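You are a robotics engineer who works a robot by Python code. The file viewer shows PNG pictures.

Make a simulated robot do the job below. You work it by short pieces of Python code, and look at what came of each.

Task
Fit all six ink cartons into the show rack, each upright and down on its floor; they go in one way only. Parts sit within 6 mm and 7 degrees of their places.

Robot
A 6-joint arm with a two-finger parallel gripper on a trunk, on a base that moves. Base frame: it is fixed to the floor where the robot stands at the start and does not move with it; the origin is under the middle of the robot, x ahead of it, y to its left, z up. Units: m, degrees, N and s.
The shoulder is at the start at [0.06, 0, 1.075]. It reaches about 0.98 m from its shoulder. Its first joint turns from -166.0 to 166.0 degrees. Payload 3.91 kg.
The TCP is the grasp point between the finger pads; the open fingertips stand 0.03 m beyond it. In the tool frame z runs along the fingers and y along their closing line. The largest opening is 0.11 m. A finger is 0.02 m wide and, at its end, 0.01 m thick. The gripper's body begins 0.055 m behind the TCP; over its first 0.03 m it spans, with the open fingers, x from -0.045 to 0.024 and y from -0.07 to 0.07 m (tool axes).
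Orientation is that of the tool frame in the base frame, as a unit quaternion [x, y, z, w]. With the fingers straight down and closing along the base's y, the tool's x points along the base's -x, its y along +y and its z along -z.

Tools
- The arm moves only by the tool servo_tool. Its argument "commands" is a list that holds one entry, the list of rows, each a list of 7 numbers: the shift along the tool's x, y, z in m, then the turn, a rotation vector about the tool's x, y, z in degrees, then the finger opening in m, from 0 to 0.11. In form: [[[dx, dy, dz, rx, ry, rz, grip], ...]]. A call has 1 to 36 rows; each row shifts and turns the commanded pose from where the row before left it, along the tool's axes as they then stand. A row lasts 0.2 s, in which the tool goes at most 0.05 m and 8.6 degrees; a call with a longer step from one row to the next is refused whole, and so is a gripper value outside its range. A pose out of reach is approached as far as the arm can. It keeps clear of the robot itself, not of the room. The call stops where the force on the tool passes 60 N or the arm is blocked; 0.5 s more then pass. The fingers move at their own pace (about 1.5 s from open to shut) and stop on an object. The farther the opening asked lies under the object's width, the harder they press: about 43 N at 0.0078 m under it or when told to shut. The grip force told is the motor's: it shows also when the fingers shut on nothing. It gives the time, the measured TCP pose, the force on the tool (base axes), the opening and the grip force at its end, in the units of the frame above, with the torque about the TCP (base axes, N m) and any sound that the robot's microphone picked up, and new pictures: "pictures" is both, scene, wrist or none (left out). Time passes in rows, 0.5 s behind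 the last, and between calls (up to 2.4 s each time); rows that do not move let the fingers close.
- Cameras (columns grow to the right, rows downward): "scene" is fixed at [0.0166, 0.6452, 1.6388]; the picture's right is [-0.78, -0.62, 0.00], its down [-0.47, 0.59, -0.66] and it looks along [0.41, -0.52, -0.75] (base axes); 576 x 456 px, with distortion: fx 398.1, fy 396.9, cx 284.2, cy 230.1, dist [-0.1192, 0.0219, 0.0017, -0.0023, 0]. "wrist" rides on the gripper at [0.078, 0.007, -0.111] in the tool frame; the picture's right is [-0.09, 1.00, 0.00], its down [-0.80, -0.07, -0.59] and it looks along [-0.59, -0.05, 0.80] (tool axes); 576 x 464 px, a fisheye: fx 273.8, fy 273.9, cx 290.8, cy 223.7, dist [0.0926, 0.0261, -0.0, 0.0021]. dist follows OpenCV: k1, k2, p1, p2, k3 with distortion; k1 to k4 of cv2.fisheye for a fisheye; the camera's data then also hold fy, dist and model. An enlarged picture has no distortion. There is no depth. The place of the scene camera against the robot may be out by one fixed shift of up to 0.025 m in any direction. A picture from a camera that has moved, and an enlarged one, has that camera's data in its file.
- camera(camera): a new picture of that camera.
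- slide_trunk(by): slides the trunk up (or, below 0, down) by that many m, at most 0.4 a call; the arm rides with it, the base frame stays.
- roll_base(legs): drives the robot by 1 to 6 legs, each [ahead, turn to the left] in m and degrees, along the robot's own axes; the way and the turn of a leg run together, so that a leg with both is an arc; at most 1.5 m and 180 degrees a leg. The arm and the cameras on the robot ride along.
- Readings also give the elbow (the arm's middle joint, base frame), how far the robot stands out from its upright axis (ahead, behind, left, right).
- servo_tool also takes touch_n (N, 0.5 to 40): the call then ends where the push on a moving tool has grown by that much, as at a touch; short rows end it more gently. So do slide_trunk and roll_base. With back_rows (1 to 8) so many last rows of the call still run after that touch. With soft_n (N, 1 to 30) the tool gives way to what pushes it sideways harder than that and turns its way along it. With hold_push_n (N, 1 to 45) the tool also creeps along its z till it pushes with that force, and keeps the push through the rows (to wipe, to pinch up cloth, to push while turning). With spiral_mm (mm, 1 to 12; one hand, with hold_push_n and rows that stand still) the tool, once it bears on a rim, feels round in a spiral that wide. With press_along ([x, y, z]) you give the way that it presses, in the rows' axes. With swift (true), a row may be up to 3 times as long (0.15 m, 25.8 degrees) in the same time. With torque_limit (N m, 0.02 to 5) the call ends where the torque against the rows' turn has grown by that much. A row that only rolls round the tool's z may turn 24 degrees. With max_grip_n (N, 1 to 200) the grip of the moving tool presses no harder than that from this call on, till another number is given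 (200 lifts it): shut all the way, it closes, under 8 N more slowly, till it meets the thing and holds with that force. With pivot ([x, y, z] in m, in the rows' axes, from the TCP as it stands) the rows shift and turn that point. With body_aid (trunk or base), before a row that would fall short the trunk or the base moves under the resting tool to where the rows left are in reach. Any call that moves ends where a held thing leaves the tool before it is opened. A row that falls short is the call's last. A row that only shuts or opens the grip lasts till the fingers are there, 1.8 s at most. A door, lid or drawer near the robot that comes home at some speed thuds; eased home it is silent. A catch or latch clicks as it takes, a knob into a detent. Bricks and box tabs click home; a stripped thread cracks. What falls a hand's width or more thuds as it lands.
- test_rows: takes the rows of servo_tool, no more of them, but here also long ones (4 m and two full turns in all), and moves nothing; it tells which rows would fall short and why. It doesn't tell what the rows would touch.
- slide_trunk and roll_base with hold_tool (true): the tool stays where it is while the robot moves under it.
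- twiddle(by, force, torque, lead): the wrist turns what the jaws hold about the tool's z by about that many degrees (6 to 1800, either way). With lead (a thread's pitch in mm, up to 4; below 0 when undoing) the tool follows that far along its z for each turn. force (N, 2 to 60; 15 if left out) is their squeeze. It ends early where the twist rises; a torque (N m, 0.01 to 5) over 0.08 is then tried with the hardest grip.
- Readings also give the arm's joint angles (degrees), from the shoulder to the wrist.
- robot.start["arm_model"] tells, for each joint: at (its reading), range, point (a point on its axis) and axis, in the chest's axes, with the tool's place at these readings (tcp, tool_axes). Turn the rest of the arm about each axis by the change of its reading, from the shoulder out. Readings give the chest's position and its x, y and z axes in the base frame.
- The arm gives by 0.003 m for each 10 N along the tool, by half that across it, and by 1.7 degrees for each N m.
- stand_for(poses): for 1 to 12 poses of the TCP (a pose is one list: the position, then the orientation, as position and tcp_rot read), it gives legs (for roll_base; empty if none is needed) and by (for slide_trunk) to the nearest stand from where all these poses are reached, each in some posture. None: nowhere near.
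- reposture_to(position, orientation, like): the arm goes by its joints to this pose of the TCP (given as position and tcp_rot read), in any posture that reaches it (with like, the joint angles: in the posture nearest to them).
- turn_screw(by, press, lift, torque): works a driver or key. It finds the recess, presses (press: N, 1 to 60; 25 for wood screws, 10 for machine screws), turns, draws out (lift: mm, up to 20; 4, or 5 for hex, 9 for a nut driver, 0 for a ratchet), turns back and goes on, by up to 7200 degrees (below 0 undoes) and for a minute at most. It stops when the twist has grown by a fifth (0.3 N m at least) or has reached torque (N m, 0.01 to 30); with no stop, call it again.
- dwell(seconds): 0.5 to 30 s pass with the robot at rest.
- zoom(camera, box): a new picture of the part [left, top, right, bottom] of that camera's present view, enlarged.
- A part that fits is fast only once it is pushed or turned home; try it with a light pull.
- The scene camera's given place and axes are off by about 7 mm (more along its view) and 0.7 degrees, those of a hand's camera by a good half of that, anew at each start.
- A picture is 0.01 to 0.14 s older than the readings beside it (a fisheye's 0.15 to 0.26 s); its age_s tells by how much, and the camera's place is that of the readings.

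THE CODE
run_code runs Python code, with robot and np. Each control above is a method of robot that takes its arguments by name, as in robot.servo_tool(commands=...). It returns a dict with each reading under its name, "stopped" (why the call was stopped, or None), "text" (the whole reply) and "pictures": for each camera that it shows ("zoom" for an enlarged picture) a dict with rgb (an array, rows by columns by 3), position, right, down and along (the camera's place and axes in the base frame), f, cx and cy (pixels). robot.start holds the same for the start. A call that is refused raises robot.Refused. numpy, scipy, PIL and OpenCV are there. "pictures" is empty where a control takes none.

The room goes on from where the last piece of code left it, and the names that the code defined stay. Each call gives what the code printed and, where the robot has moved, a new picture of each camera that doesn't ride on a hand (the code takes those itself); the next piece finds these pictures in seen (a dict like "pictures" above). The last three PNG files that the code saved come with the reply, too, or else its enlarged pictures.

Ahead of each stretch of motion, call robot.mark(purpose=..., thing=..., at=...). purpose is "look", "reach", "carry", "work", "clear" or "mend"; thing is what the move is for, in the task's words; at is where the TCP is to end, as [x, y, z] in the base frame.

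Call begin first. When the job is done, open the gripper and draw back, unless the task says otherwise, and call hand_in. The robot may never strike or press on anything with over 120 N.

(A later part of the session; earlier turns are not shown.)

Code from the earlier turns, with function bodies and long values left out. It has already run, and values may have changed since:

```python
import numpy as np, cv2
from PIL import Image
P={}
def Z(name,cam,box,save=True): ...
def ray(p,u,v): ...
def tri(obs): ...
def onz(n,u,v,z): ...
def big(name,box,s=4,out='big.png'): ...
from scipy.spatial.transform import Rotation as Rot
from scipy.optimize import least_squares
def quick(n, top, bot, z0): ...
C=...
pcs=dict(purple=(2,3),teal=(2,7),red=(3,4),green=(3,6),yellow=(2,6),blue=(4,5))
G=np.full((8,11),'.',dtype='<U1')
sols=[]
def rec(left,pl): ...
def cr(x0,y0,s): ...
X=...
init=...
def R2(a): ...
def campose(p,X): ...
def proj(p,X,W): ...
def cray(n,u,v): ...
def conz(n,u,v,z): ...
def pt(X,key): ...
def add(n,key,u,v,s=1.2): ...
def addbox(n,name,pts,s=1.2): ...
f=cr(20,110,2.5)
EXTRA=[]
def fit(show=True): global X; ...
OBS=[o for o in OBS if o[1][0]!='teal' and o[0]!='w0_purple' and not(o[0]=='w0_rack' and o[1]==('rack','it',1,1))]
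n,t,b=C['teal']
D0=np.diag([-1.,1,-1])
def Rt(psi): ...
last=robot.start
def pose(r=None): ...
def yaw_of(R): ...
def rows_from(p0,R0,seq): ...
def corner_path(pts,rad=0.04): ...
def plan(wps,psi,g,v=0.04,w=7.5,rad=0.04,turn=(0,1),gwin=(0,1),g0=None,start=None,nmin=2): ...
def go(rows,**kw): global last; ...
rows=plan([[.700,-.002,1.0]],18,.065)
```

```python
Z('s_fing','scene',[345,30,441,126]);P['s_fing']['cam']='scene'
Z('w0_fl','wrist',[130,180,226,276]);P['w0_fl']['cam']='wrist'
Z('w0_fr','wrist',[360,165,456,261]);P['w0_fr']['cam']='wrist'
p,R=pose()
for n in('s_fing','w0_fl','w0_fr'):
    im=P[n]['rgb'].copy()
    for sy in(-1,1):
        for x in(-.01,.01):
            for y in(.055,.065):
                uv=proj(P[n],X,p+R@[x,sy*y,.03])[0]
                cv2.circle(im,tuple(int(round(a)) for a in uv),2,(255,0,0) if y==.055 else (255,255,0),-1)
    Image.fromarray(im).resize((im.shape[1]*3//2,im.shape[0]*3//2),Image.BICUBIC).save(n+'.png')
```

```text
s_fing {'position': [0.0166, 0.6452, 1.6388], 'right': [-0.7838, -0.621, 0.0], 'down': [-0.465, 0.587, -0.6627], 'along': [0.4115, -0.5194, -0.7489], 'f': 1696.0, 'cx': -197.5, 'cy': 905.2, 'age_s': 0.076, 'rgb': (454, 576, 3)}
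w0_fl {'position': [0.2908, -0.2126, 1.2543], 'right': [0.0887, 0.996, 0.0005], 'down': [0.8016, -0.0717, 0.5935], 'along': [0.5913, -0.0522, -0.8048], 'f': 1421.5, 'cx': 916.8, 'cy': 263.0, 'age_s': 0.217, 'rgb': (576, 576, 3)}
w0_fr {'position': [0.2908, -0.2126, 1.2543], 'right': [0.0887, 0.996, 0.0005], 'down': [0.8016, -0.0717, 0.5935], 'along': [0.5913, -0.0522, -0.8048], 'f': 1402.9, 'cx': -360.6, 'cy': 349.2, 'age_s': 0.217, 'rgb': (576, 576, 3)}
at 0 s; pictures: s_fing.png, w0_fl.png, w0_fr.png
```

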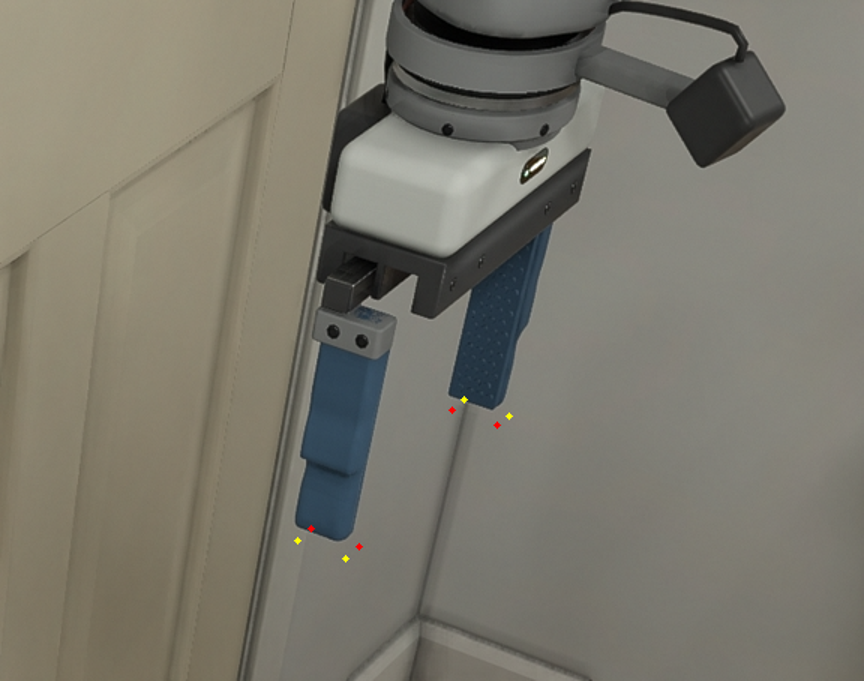

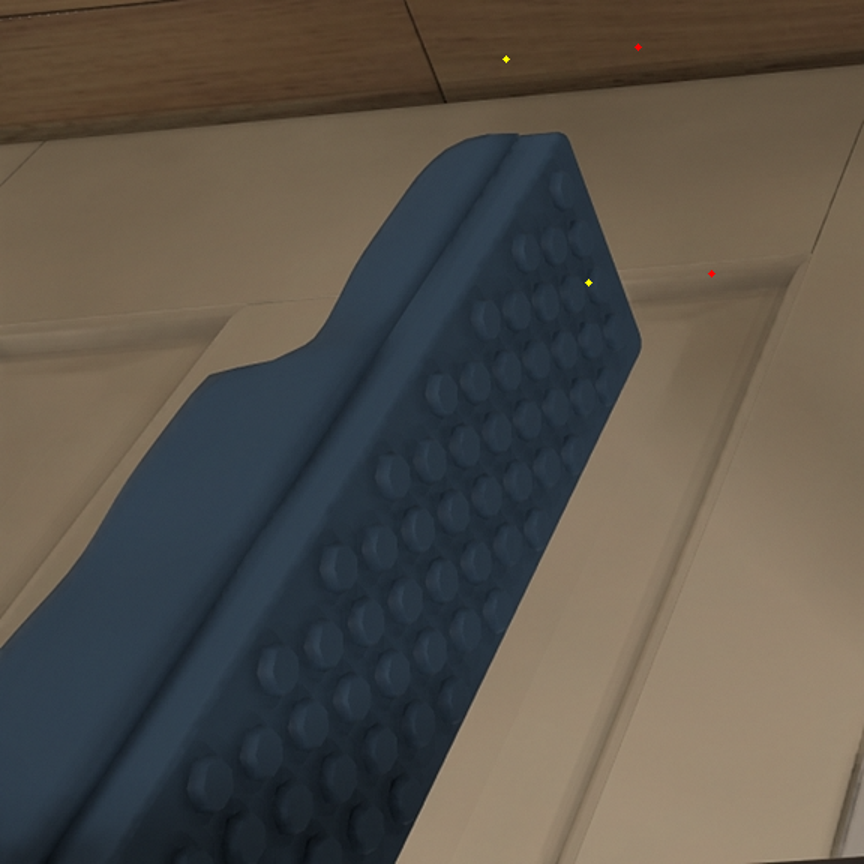

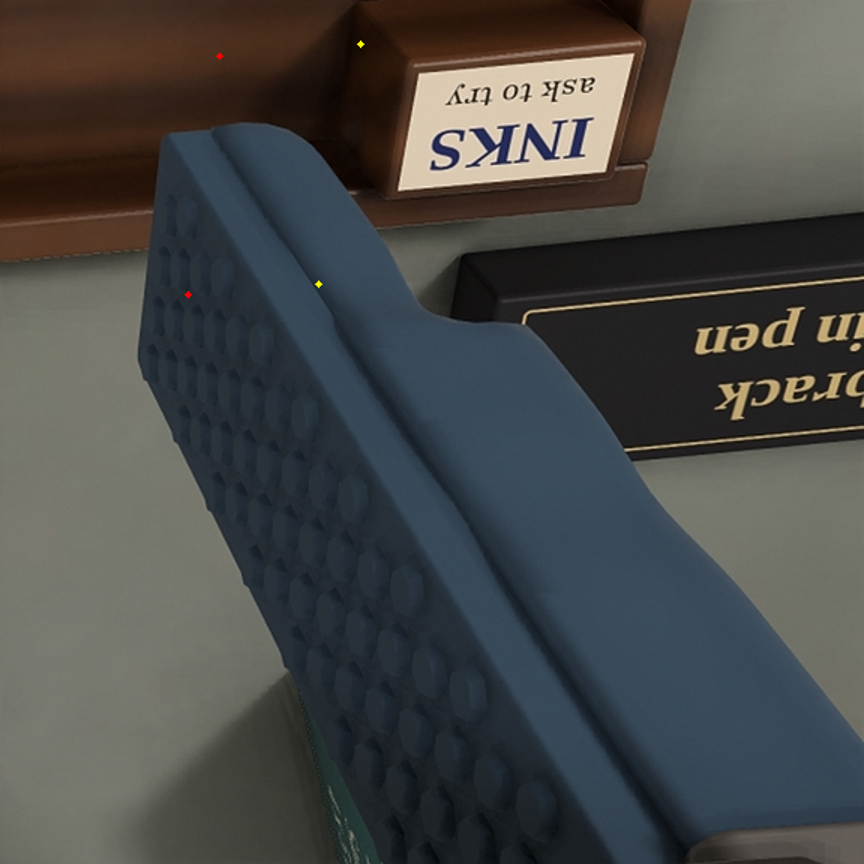

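```python
p00,R00=pose()
X['fing']=np.array([.009,.0555,.026])
_pt0=pt
def pt(X,key):
    if key[0]=='fing':
        a,b,c=X['fing'];return p00+R00@[key[1]*a,key[2]*b,c]
    return _pt0(X,key)
f=cr(0,0,1.5)
add('w0_fl',('fing',1,-1),*f(567,132),4);add('w0_fl',('fing',-1,-1),*f(643,350),4)
add('w0_fr',('fing',1,1),*f(162,131),4);add('w0_fr',('fing',-1,1),*f(137,366),4)
add('s_fing',('fing',-1,-1),*f(447,398),2);add('s_fing',('fing',1,-1),*f(495,411),2)
EXTRA.append(lambda Y:(Y['fing']-[.0095,.0555,.027])/[.001,.001,.003])
fit()
t=X['teal']
robot.mark(purpose='reach',thing='teal ink carton',at=[float(t[0]),float(t[1]),float(X['z0'][0]+t[5])])
tgt=np.array([t[0],t[1],0.995]);print(tgt)
go(plan([tgt],18,.065,g0=.11,gwin=(.2,1)))
w=robot.camera(camera='wrist')['pictures']['wrist'];Image.fromarray(w['rgb']).resize((1152,928),Image.BICUBIC).save('a.png')
```

```text
scene [-0.0005  0.0051  0.0109 -0.0107 -0.0056  0.0028] +- [0.0044 0.0044 0.0099]
wrist [ 0.0043 -0.003  -0.004   0.0012  0.0011  0.0054] +- [0.0006 0.0015 0.0024]
z0 [0.8459] +- [0.0043]
rack [ 0.4382 -0.0804  0.4406  0.1201  0.1658  0.0096  0.0303  0.0079  0.029
  0.0444  0.0361] +- [0.0014 0.0015 0.2031]
purple [ 0.6721 -0.1491 25.4619  0.0433  0.0282  0.0795] +- [0.0036 0.0015 0.7604]
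teal [ 0.6966  0.0028 17.893   0.1022  0.0276  0.0648] +- [0.004  0.0027 0.5103]
red [ 0.7444  0.1296 93.9709  0.0566  0.0428  0.0686] +- [0.0046 0.0039 0.6989]
green [  0.7118   0.2359 100.5609   0.0879   0.0427   0.0612] +- [0.0043 0.0049 0.3789]
yellow [  0.4266   0.2282 141.9018   0.0871   0.0276   0.0553] +- [0.002  0.0046 0.3522]
blue [  0.4203   0.6054 163.7908   0.0717   0.0574   0.0738] +- [0.0031 0.0085 0.3411]
fing [0.0099 0.0556 0.0261] +- [0.0003 0.0007 0.0024]
rms 0.5625778435310307
[0.6966 0.0028 0.995 ]
14 rows; stopped None | p [0.7    0.0026 0.9967] yaw 17.83 z [-0.0023  0.0017 -1.    ] F [-0.3, 0.1, -0.3] T [0.0, -0.04, -0.01] grip 0.0652 0.1 J [-0.2, 42.4, 0.0, 76.1, 0.1, 61.5, -17.7]
["joints allow a turn about the tool's z of: [190.0, -150.0]"]
at 3 s; pictures: scene, a.png
```

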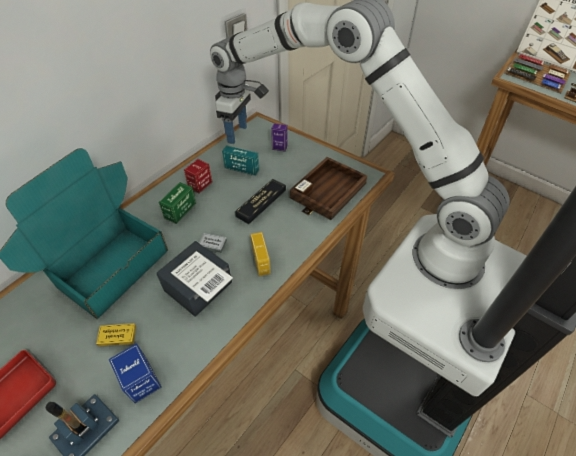

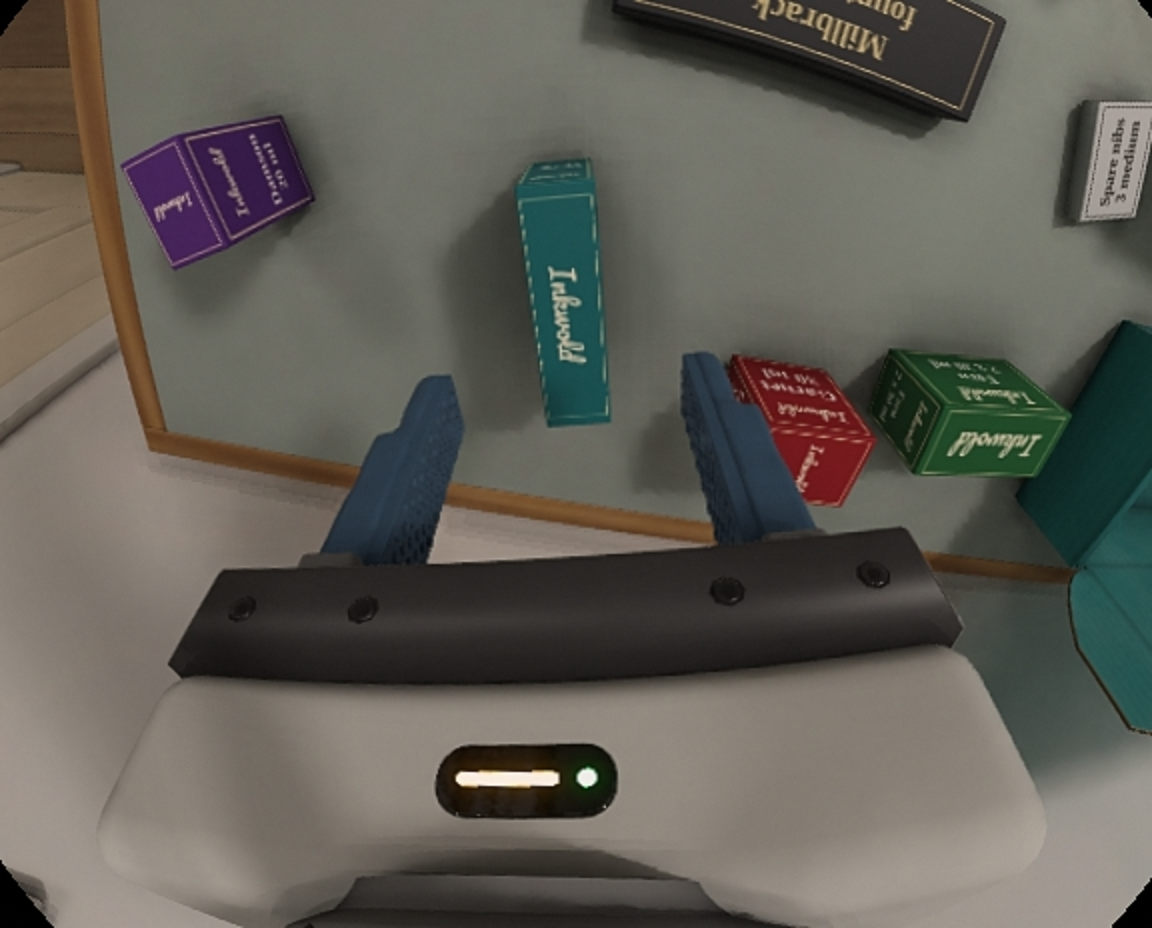

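```python
def Z(name,cam,box,save=False):
    r=robot.zoom(camera=cam,box=[int(b) for b in box])['pictures']['zoom'];r['cam']=cam;P[name]=r
    if save: Image.fromarray(r['rgb']).save(name+'.png')
    return r
def toolpose(p):
    R=np.stack([p['right'],p['down'],p['along']],1);U,_,Vt=np.linalg.svd(R);R=U@Vt
    return np.array(p['position'])-R@Rct.T@oct_,R@Rct.T
_p=P['w0_rack'];_R=np.stack([_p['right'],_p['down'],_p['along']],1);U,_,Vt=np.linalg.svd(_R);Rct=R00.T@U@Vt;oct_=R00.T@(_p['position']-p00)
def show(name,objs=(),s=2,out=None,gam=1.,crop=None):
    p=P[name];im=p['rgb']
    x0,y0=0,0
    if crop: x0,y0=crop[:2];im=im[crop[1]:crop[3],crop[0]:crop[2]]
    im=cv2.resize((255*(im/255.)**gam).astype(np.uint8),None,fx=s,fy=s,interpolation=cv2.INTER_CUBIC)
    for o in objs:
        if o=='rack': keys=[('rack',k,i,j) for k in('ot','it','if','st') for i in(-1,1) for j in(-1,1)]
        else: keys=[(o,i,j,k) for i in(-1,1) for j in(-1,1) for k in(0,1)]
        for key in keys:
            uv=(proj(p,X,pt(X,key))[0]-[x0,y0]+.5)*s-.5
            if np.abs(uv).max()<5000: cv2.circle(im,(int(round(uv[0])),int(round(uv[1]))),2,(255,255,0) if key[-1]==1 or o=='rack' else (0,255,255),-1)
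    Image.fromarray(im).save(out or name+'.png')
Z('w1_teal','wrist',[205,70,355,220]);Z('w1_purple','wrist',[55,40,165,150]);Z('w1_rg','wrist',[360,130,545,290])
print(toolpose(P['w1_teal']),oct_)
show('w1_teal',['teal']);show('w1_purple',['purple']);show('w1_rg',['red','green'])
```

```text
(array([0.7012, 0.0036, 0.9962]), array([[-0.9519, -0.3063, -0.0012],
       [-0.3063,  0.9519,  0.0023],
       [ 0.0004,  0.0026, -1.    ]])) [ 0.0776  0.0058 -0.1111]
at 3 s; pictures: w1_teal.png, w1_purple.png, w1_rg.png
```

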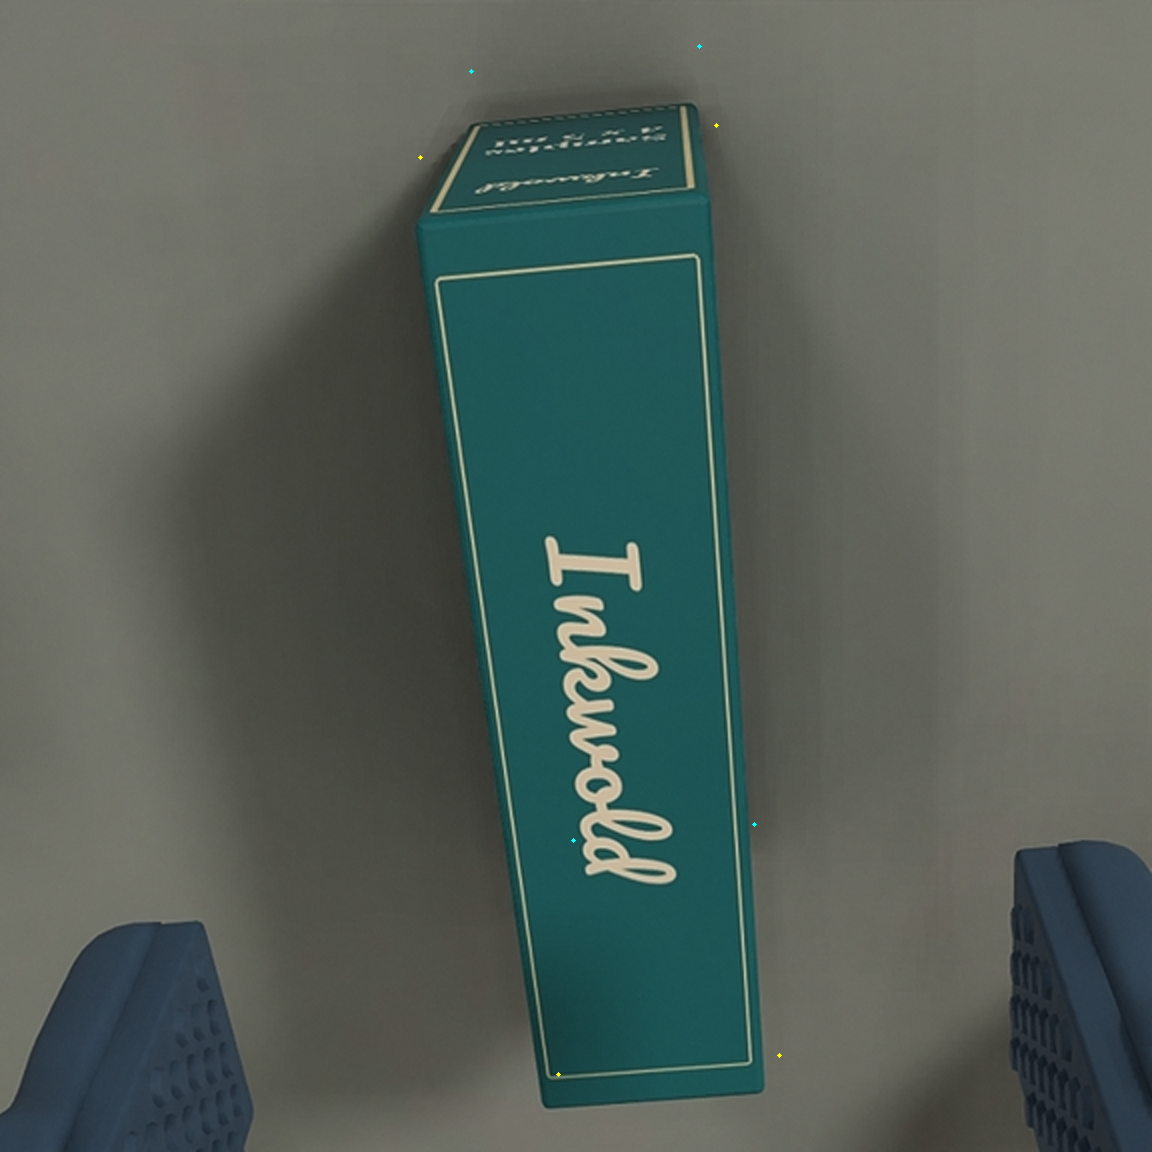

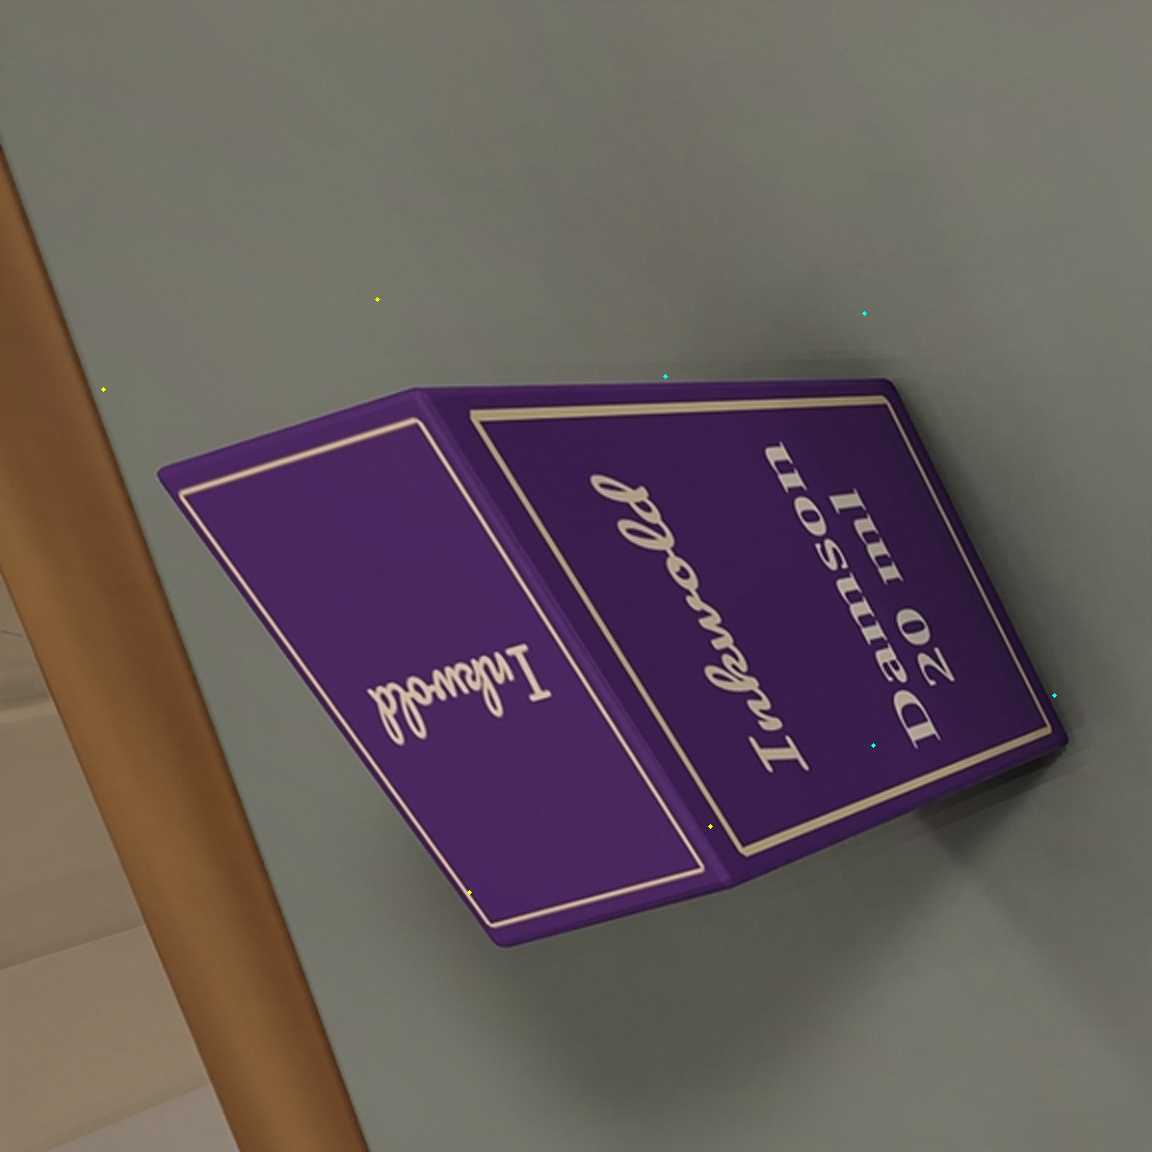

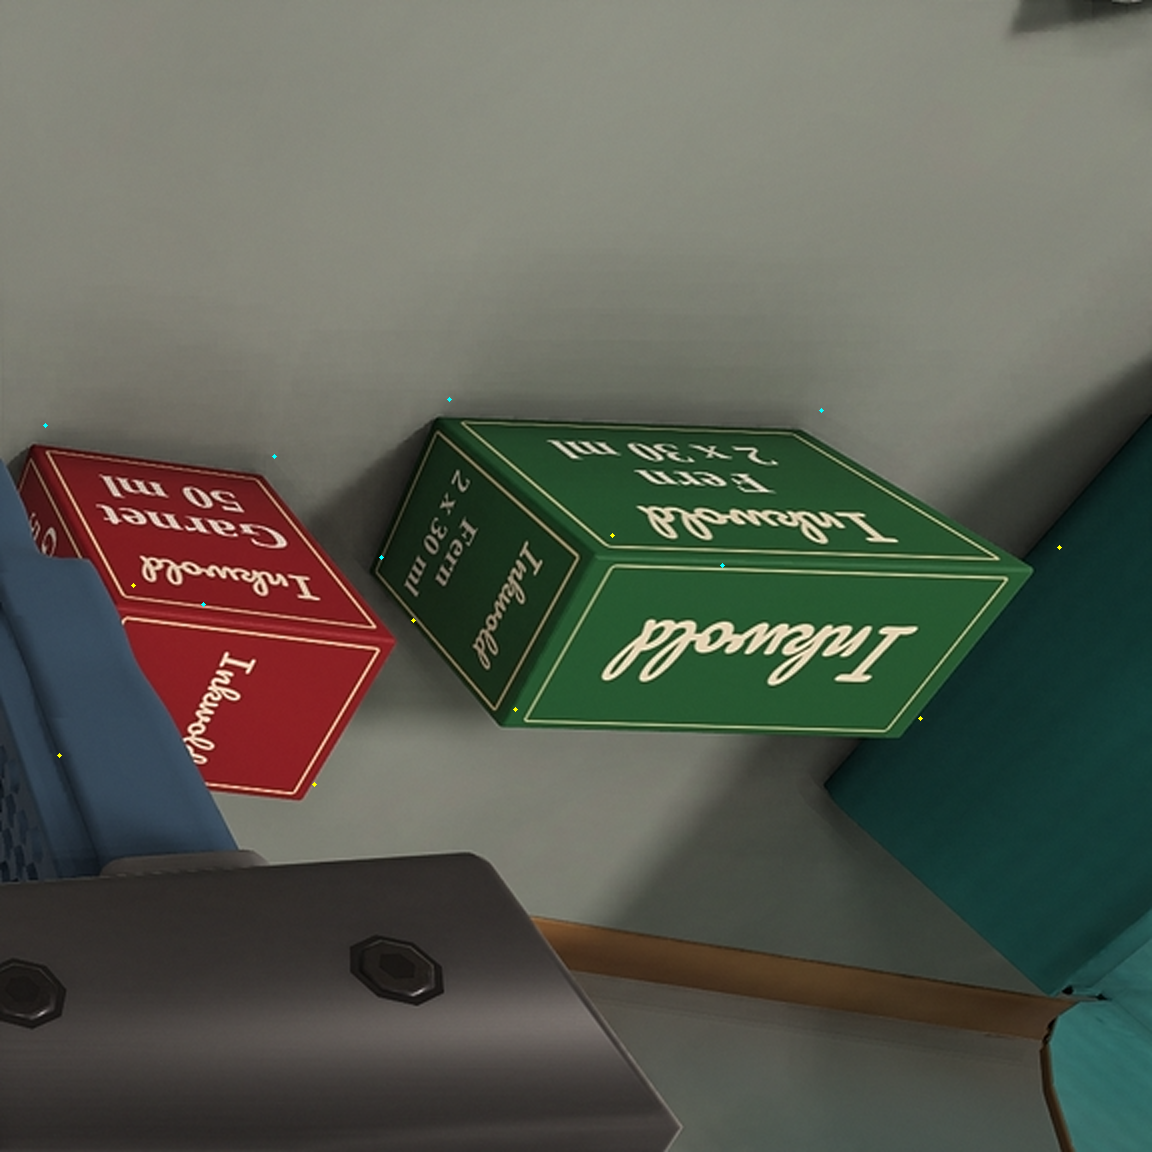

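```python
print(last['text'])
r=robot.camera(camera='wrist');print(r['text'],r.keys());print(toolpose(r['pictures']['wrist'])[0],r['pictures']['wrist']['position'],P['w1_teal']['position'])
AM=robot.start['arm_model']
def fk(r):
    q=r['joint angles'];p=np.array(AM['tcp']);R=np.array(AM['tool_axes']).T
    for i in range(6,-1,-1):
        ax=np.array(AM['axis'][i])
        if np.linalg.norm(ax)<.5: continue
        M=Rot.from_rotvec(ax/np.linalg.norm(ax)*np.radians(q[i]-AM['at'][i])).as_matrix();o=np.array(AM['point'][i]);p=o+M@(p-o);R=M@R
    A=np.array(r['chest axes']).T
    return np.array(r['chest position'])+A@p,A@R
print(fk(last),fk(robot.start))
f=cr(0,0,2)
def addk(n,name,d,f,s=1.5):
    for k,uv in d.items(): add(n,(name,)+k,*f(*uv),s)
addk('w1_teal','teal',{(-1,-1,1):(415,224),(-1,1,1):(711,197),(1,-1,1):(542,1109),(1,1,1):(765,1092),(-1,-1,0):(468,124),(-1,1,0):(697,102)},f)
addk('w1_purple','purple',{(-1,-1,1):(154,470),(-1,1,1):(420,387),(1,-1,1):(499,950),(1,1,1):(730,888),(-1,1,0):(892,378),(1,1,0):(1071,743)},f,2.5)
addk('w1_rg','green',{(-1,1,0):(438,416),(1,1,0):(801,429),(-1,-1,0):(371,571),(-1,1,1):(592,558),(1,1,1):(1034,569),(-1,-1,1):(500,727),(1,-1,1):(902,738)},f)
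addk('w1_rg','red',{(-1,1,0):(34,444),(1,1,0):(261,474),(1,1,1):(397,640),(1,-1,1):(302,801)},f)
fit()
```

```text
time: 3.2
position: [0.7, 0.0026, 0.9967]
tcp_rot: [-0.155, 0.988, 0.001, -0.001]
ft_force: [-0.3, 0.1, -0.3]
ft_torque: [0.0, -0.04, -0.01]
grip_width: 0.0652
gripper_force: 0.1
joint angles: [-0.2, 42.4, 0.0, 76.1, 0.1, 61.5, -17.7]
elbow: [0.3621, -0.0003, 1.3451]
joints allow a turn about the tool's z of: [190.0, -150.0]
trunk travel left (down, up): [-0.5, 0.11]
robot x, y, heading: [-0.0014, 0.0012, 0.1]
stands out: [0.749, 0.26, 0.263, 0.263]
chest position: [-0.0005, -0.0003, 1.0747]
chest axes: [[1.0, 0.0, -0.0003], [0.0, 1.0, 0.0], [0.0003, 0.0, 1.0]]
taken dict_keys(['stopped', 'text', 'taken', 'pictures'])
[0.7012 0.0036 0.9962] [ 0.6257 -0.0149  1.1074] [ 0.6257 -0.0149  1.1074]
(array([0.7002, 0.0022, 0.9963]), array([[-0.9519, -0.3066, -0.0002],
       [-0.3066,  0.9518,  0.0015],
       [-0.0003,  0.0015, -1.    ]])) (array([ 0.368 , -0.2206,  1.1435]), array([[-1.    , -0.0001,  0.0015],
       [-0.0001,  1.    , -0.0011],
       [-0.0015, -0.0011, -1.    ]]))
scene [-0.005   0.0089 -0.0001 -0.0101 -0.0058  0.0062] +- [0.0029 0.0027 0.0022]
wrist [ 0.0048 -0.0034 -0.0047 -0.0013 -0.0019  0.0085] +- [0.0003 0.0015 0.0022]
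z0 [0.8415] +- [0.0027]
rack [ 0.4408 -0.0793  0.2331  0.1217  0.1678  0.0097  0.0309  0.0083  0.0295
  0.0449  0.0367] +- [0.0007 0.0004 0.1087]
purple [ 0.6779 -0.1499 24.7205  0.0436  0.0284  0.0811] +- [0.0008 0.0005 0.4057]
teal [ 0.7039  0.0031 17.0277  0.104   0.0286  0.0654] +- [0.0008 0.0003 0.1753]
red [ 0.7524  0.1319 94.0612  0.0576  0.0435  0.0697] +- [0.0008 0.0005 0.4456]
green [  0.7194   0.24   100.3505   0.0891   0.0432   0.0625] +- [0.0007 0.0006 0.2463]
yellow [  0.4302   0.2329 141.7638   0.0881   0.0279   0.0559] +- [0.0007 0.0008 0.3168]
blue [  0.4249   0.6154 163.6192   0.0729   0.0582   0.0745] +- [0.0013 0.0011 0.2964]
fing [0.01   0.0559 0.0263] +- [0.0003 0.0005 0.0025]
rms 0.5701855456894066
at 3 s; pictures: none, as the robot has not moved
```

```python
# per-picture pose noise
def campose(p,X):
    if '_R' not in p:
        R=np.stack([p['right'],p['down'],p['along']],1);U,_,Vt=np.linalg.svd(R);p['_R']=U@Vt
    R=p['_R'];o=np.array(p['position']);g=p.get('grp')
    if g in X: o=o+X[g][:3];R=Rot.from_rotvec(X[g][3:]).as_matrix()@R
    c=X[p['cam']]
    return o+R@c[:3],R@Rot.from_rotvec(c[3:]).as_matrix()
GR={}
def toolp(g,Y=None):
    Y=Y or X;p=P[GR[g]];campose(p,Y);R=Rot.from_rotvec(Y[g][3:]).as_matrix()@p['_R'];o=np.array(p['position'])+Y[g][:3]
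    return o-R@Rct.T@oct_,R@Rct.T
def group(g):
    for n in P:
        if n.startswith(g+'_'): P[n]['grp']=g;GR[g]=n
    if g not in X:
        X[g]=np.zeros(6);EXTRA.append(lambda Y,g=g:Y[g]/([.0007]*3+[np.radians(.08)]*3))
group('w0');group('w1')
def pt(X,key):
    if key[0]=='fing':
        a,b,c=X['fing'];p,R=toolp('w0',X);return p+R@[key[1]*a,key[2]*b,c]
    return _pt0(X,key)
fit()
t=X['teal'];tgt=np.array([t[0],t[1],X['z0'][0]+t[5]-.002]);print(tgt,toolp('w1')[0])
robot.mark(purpose='reach',thing='teal ink carton',at=tgt.tolist())
rows=plan([tgt],t[2],.065,v=.025,start=toolp('w1'))
rows+=[[0,0,0,0,0,0,0.0]]
go(rows,max_grip_n=20)
w=robot.camera(camera='wrist')['pictures']['wrist'];Image.fromarray(w['rgb']).resize((1152,928),Image.BICUBIC).save('a.png')
print(toolpose(w)[0],fk(last)[0])
```

```text
scene [-0.0043  0.0085  0.0018 -0.0099 -0.0058  0.0052] +- [0.0035 0.0029 0.0034]
wrist [ 0.0049 -0.0032 -0.0049  0.     -0.0021  0.0071] +- [0.0004 0.0015 0.0023]
z0 [0.842] +- [0.0028]
rack [ 0.4406 -0.0797  0.2871  0.1215  0.1676  0.0097  0.0309  0.0083  0.0294
  0.0449  0.0367] +- [0.0009 0.0007 0.1564]
purple [ 0.6774 -0.15   24.8285  0.0436  0.0285  0.0809] +- [0.0011 0.0008 0.4277]
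teal [ 0.703   0.003  17.0886  0.1037  0.0286  0.0654] +- [0.0012 0.0008 0.2176]
red [ 0.7513  0.1315 94.1223  0.0575  0.0434  0.0695] +- [0.0014 0.0011 0.4608]
green [  0.7184   0.2393 100.3915   0.0889   0.0431   0.0623] +- [0.0014 0.0013 0.2731]
yellow [  0.4297   0.2321 141.8048   0.088    0.0279   0.0559] +- [0.0012 0.0013 0.3351]
blue [  0.4241   0.6137 163.6762   0.0727   0.0581   0.0744] +- [0.0021 0.0023 0.3175]
fing [0.01   0.056  0.0264] +- [0.0003 0.0005 0.0025]
w0 [ 0.0003 -0.0002  0.0002  0.0002 -0.0007 -0.0001] +- [0.0007 0.0007 0.0006]
w1 [-0.0003  0.0001 -0.0001 -0.0003  0.0004 -0.0003] +- [0.0007 0.0007 0.0006]
rms 0.5587804830813736
[0.703  0.003  0.9054] [0.7009 0.0037 0.9961]
8 rows; stopped None | p [0.6996 0.0007 0.9048] yaw 17.25 z [ 0.0006 -0.004  -1.    ] F [0.5, 0.8, 0.3] T [0.04, -0.03, -0.04] grip 0.0277 16.5 J [-0.1, 48.8, 0.0, 79.6, -0.3, 51.4, -17.0]
["joints allow a turn about the tool's z of: [190.0, -150.0]"]
[0.7003 0.001  0.9043] [ 0.6993 -0.0001  0.9046]
at 8 s; pictures: scene, a.png
```

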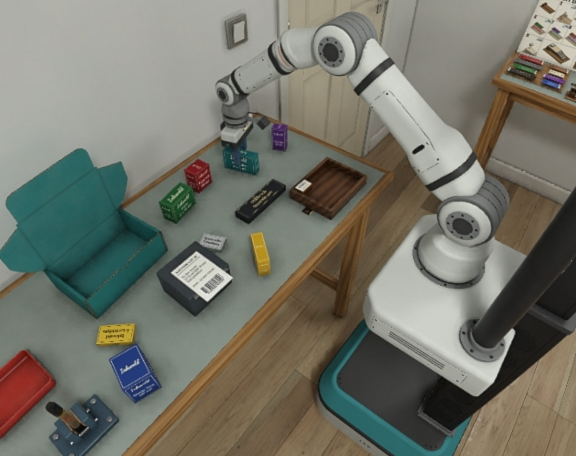

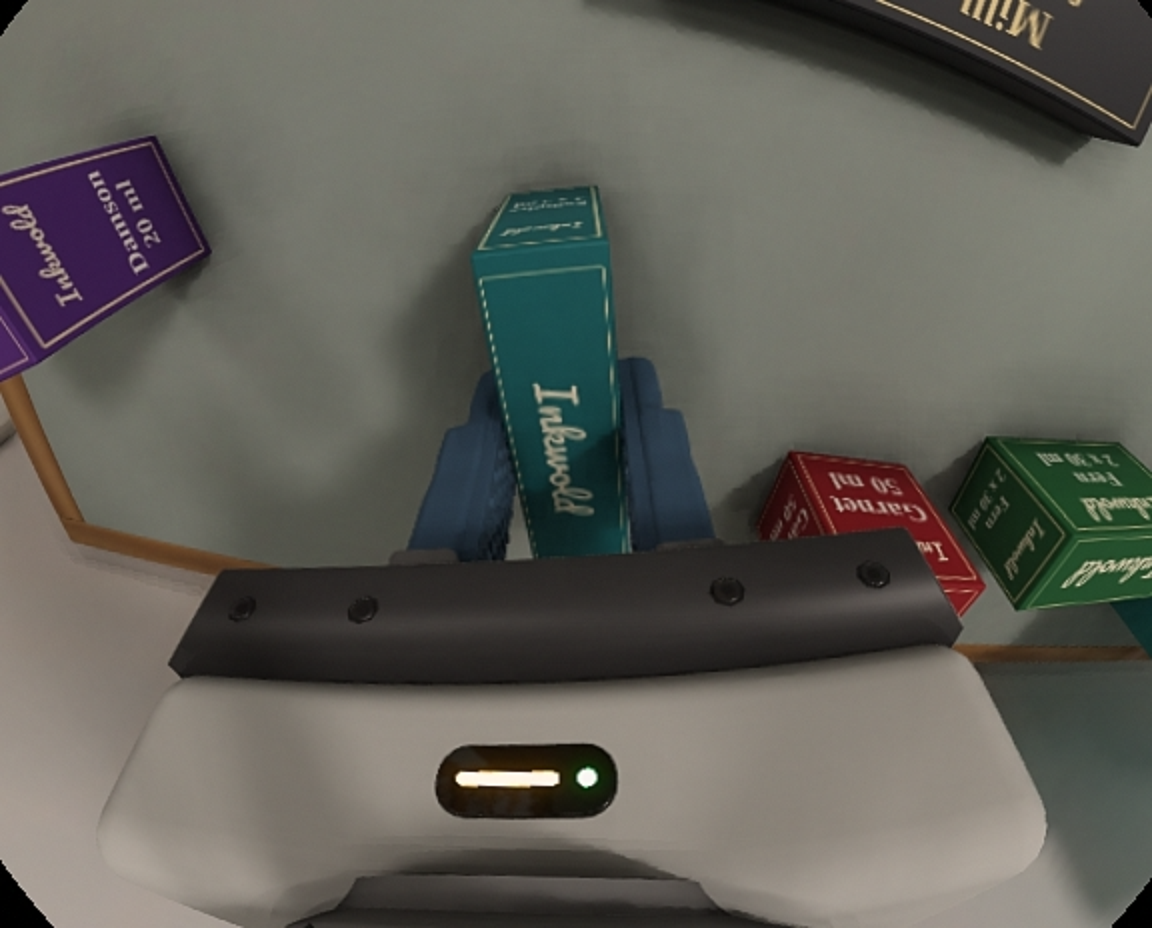

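```python
Z('w2_teal','wrist',[205,85,345,225]);Z('w2_purple','wrist',[0,55,125,195]);Z('w2_rg','wrist',[375,180,576,330]);group('w2')
show('w2_teal',['teal']);show('w2_purple',['purple']);show('w2_rg',['red','green'])
```

```text
at 8 s; pictures: w2_teal.png, w2_purple.png, w2_rg.png
```

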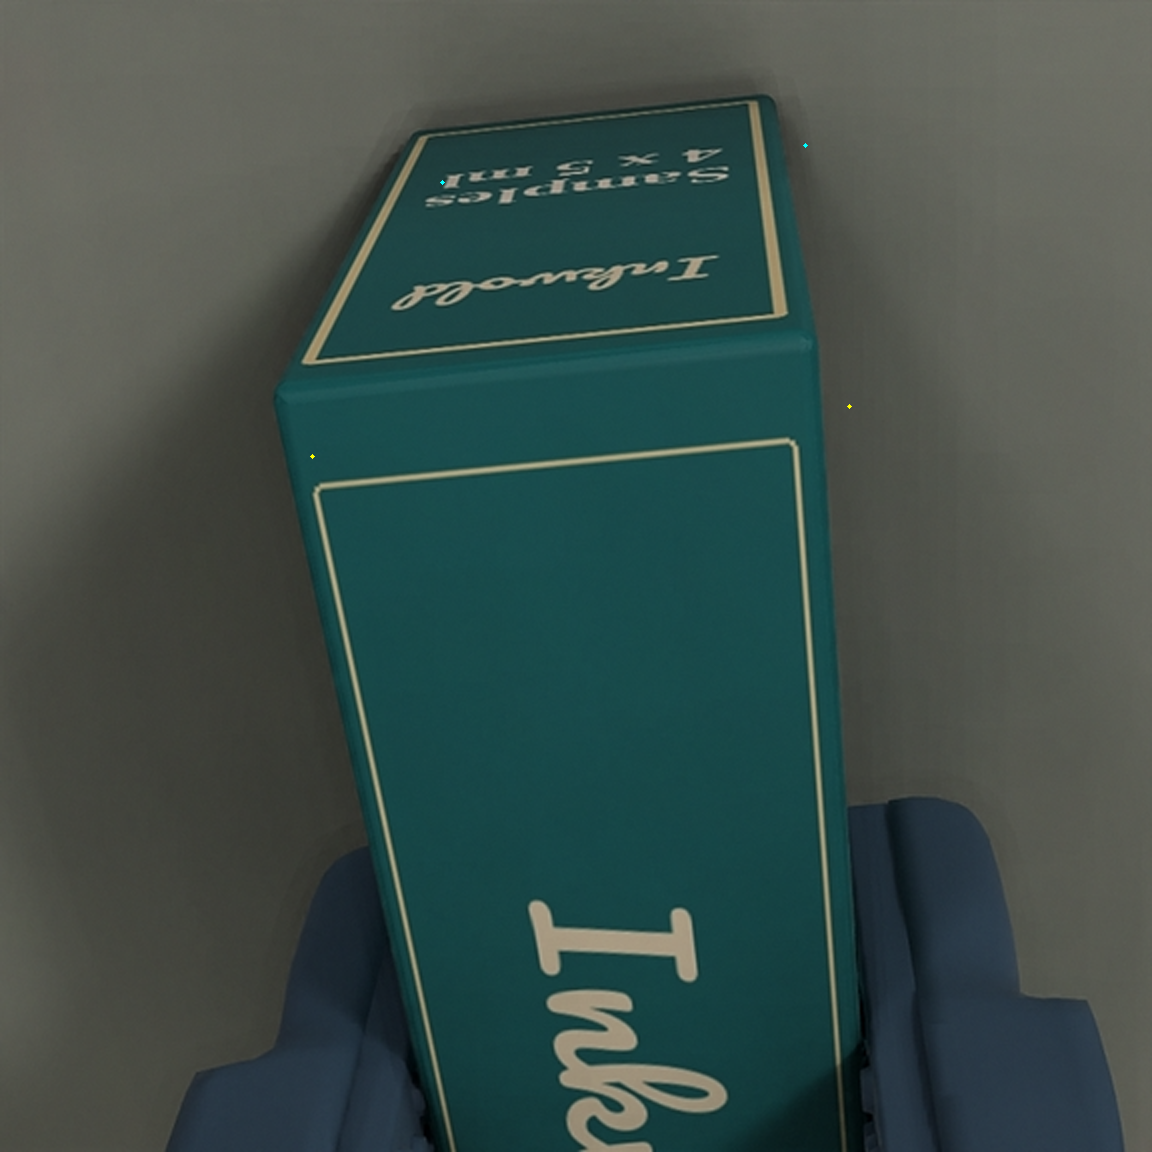

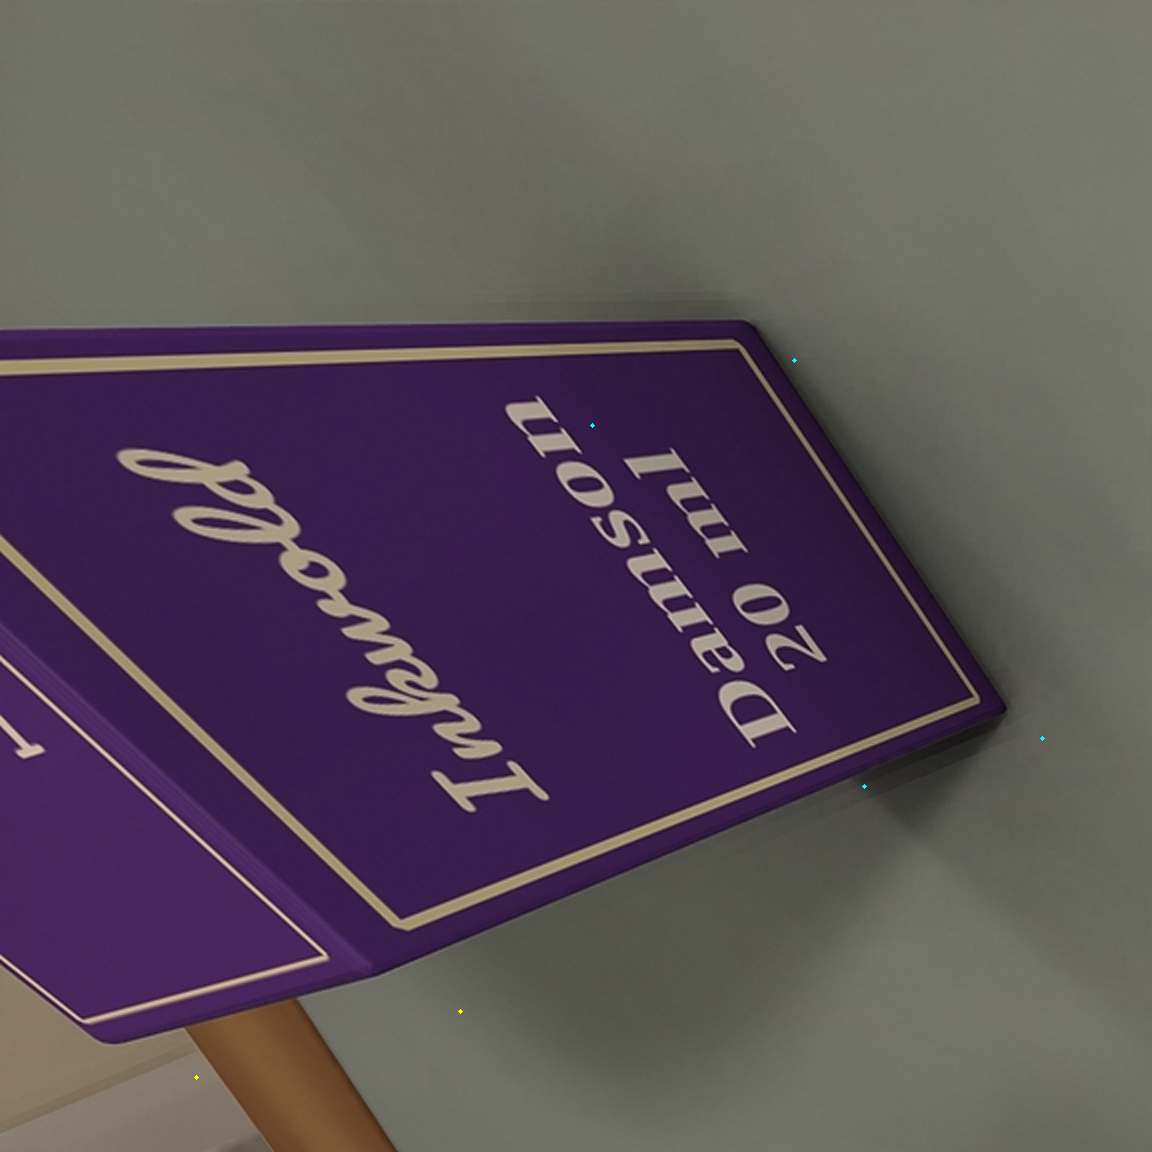

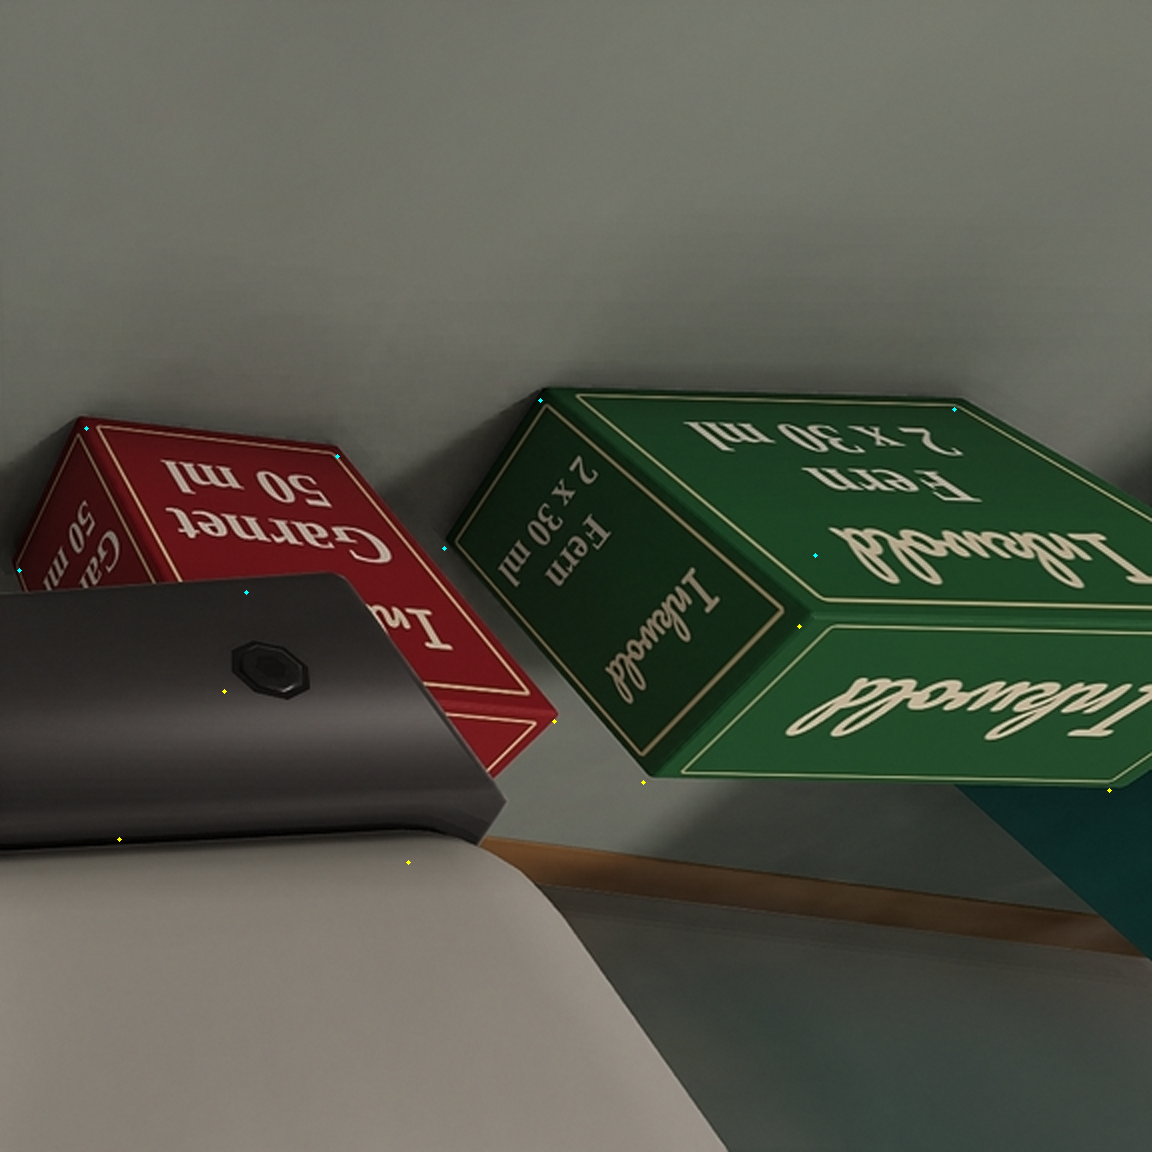

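```python
_pt1=pt
def pt(X,key):
    if '@' in key[0]:
        nm,tag=key[0].split('@');L,W,H=X[nm][3:6];_,i,j,k=key;v=X[key[0]]
        if tag.startswith('r'):   # in the rack
            return np.array([v[0],v[1],X['z0'][0]+X['rack'][7]])+R2(v[2])@[i*L/2,j*W/2,k*H]
        return np.array([v[0],v[1],X['z0'][0]])+R2(v[2])@[i*L/2,j*W/2,k*H]
    return _pt1(X,key)
X['teal@g']=X['teal'][:3].copy()
f=cr(0,0,2)
addk('w2_teal','teal@g',{(-1,-1,1):(273,392),(-1,1,1):(817,338),(-1,-1,0):(413,130),(-1,1,0):(773,93)},f,2)
addk('w2_purple','purple',{(1,-1,1):(104,1048),(1,1,1):(378,975),(-1,1,0):(751,319),(1,1,0):(1010,710)},f,3)
addk('w2_rg','green',{(-1,1,0):(544,386),(1,1,0):(960,397),(-1,-1,0):(447,539),(-1,1,1):(810,615),(-1,-1,1):(649,778),(1,-1,1):(1122,788)},f)
addk('w2_rg','red',{(-1,1,0):(80,416),(1,1,0):(336,444),(1,1,1):(560,714)},f)
fit()
def inhand(name,g):
    p,R=toolp(g);v=X[name];c=np.array([v[0],v[1],X['z0'][0]])
    return R.T@(c-p),R.T@R2(v[2])
print(inhand('teal@g','w2'),toolp('w2')[0],yaw_of(toolp('w2')[1]))
```

```text
scene [-0.003   0.0068  0.0071 -0.0098 -0.0055  0.0056] +- [0.0034 0.0027 0.0033]
wrist [ 0.0048 -0.0031 -0.0045  0.0005 -0.0015  0.0074] +- [0.0004 0.0015 0.0023]
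z0 [0.8437] +- [0.0027]
rack [ 0.4399 -0.0804  0.2738  0.1208  0.1667  0.0096  0.0308  0.0083  0.0292
  0.0446  0.0366] +- [0.0009 0.0007 0.1554]
purple [ 0.6753 -0.1503 24.7718  0.0432  0.0283  0.0808] +- [0.0012 0.0008 0.3919]
teal [ 0.7008  0.0018 17.082   0.1031  0.0281  0.0652] +- [0.0013 0.0007 0.2207]
red [ 0.7488  0.1295 94.185   0.0573  0.0431  0.0693] +- [0.0015 0.001  0.4177]
green [  0.7161   0.2367 100.3015   0.0883   0.043    0.0622] +- [0.0015 0.0012 0.2412]
yellow [  0.4291   0.2297 141.773    0.0875   0.0277   0.0558] +- [0.0012 0.0013 0.3337]
blue [  0.4237   0.6091 163.6554   0.0723   0.0578   0.0739] +- [0.0021 0.0022 0.3162]
fing [0.01   0.0558 0.0262] +- [0.0003 0.0005 0.0024]
w0 [ 0.0003 -0.0002 -0.0001 -0.0002 -0.0006 -0.0002] +- [0.0007 0.0007 0.0006]
w1 [-0.0022 -0.0009  0.0005 -0.0009  0.0008 -0.0006] +- [0.0009 0.0007 0.0005]
w2 [ 0.0013  0.0012 -0.0004  0.001  -0.0003  0.0005] +- [0.0009 0.0007 0.0005]
teal@g [ 0.7007  0.002  17.2776] +- [0.0013 0.0009 0.4939]
rms 0.5724568003134939
(array([0.001 , 0.0002, 0.0603]), array([[-1.    , -0.0006, -0.0008],
       [-0.0006,  1.    , -0.0042],
       [ 0.0008, -0.0042, -1.    ]])) [0.7016 0.0024 0.904 ] 17.31135425073099
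at 8 s; pictures: none, as the robot has not moved
```

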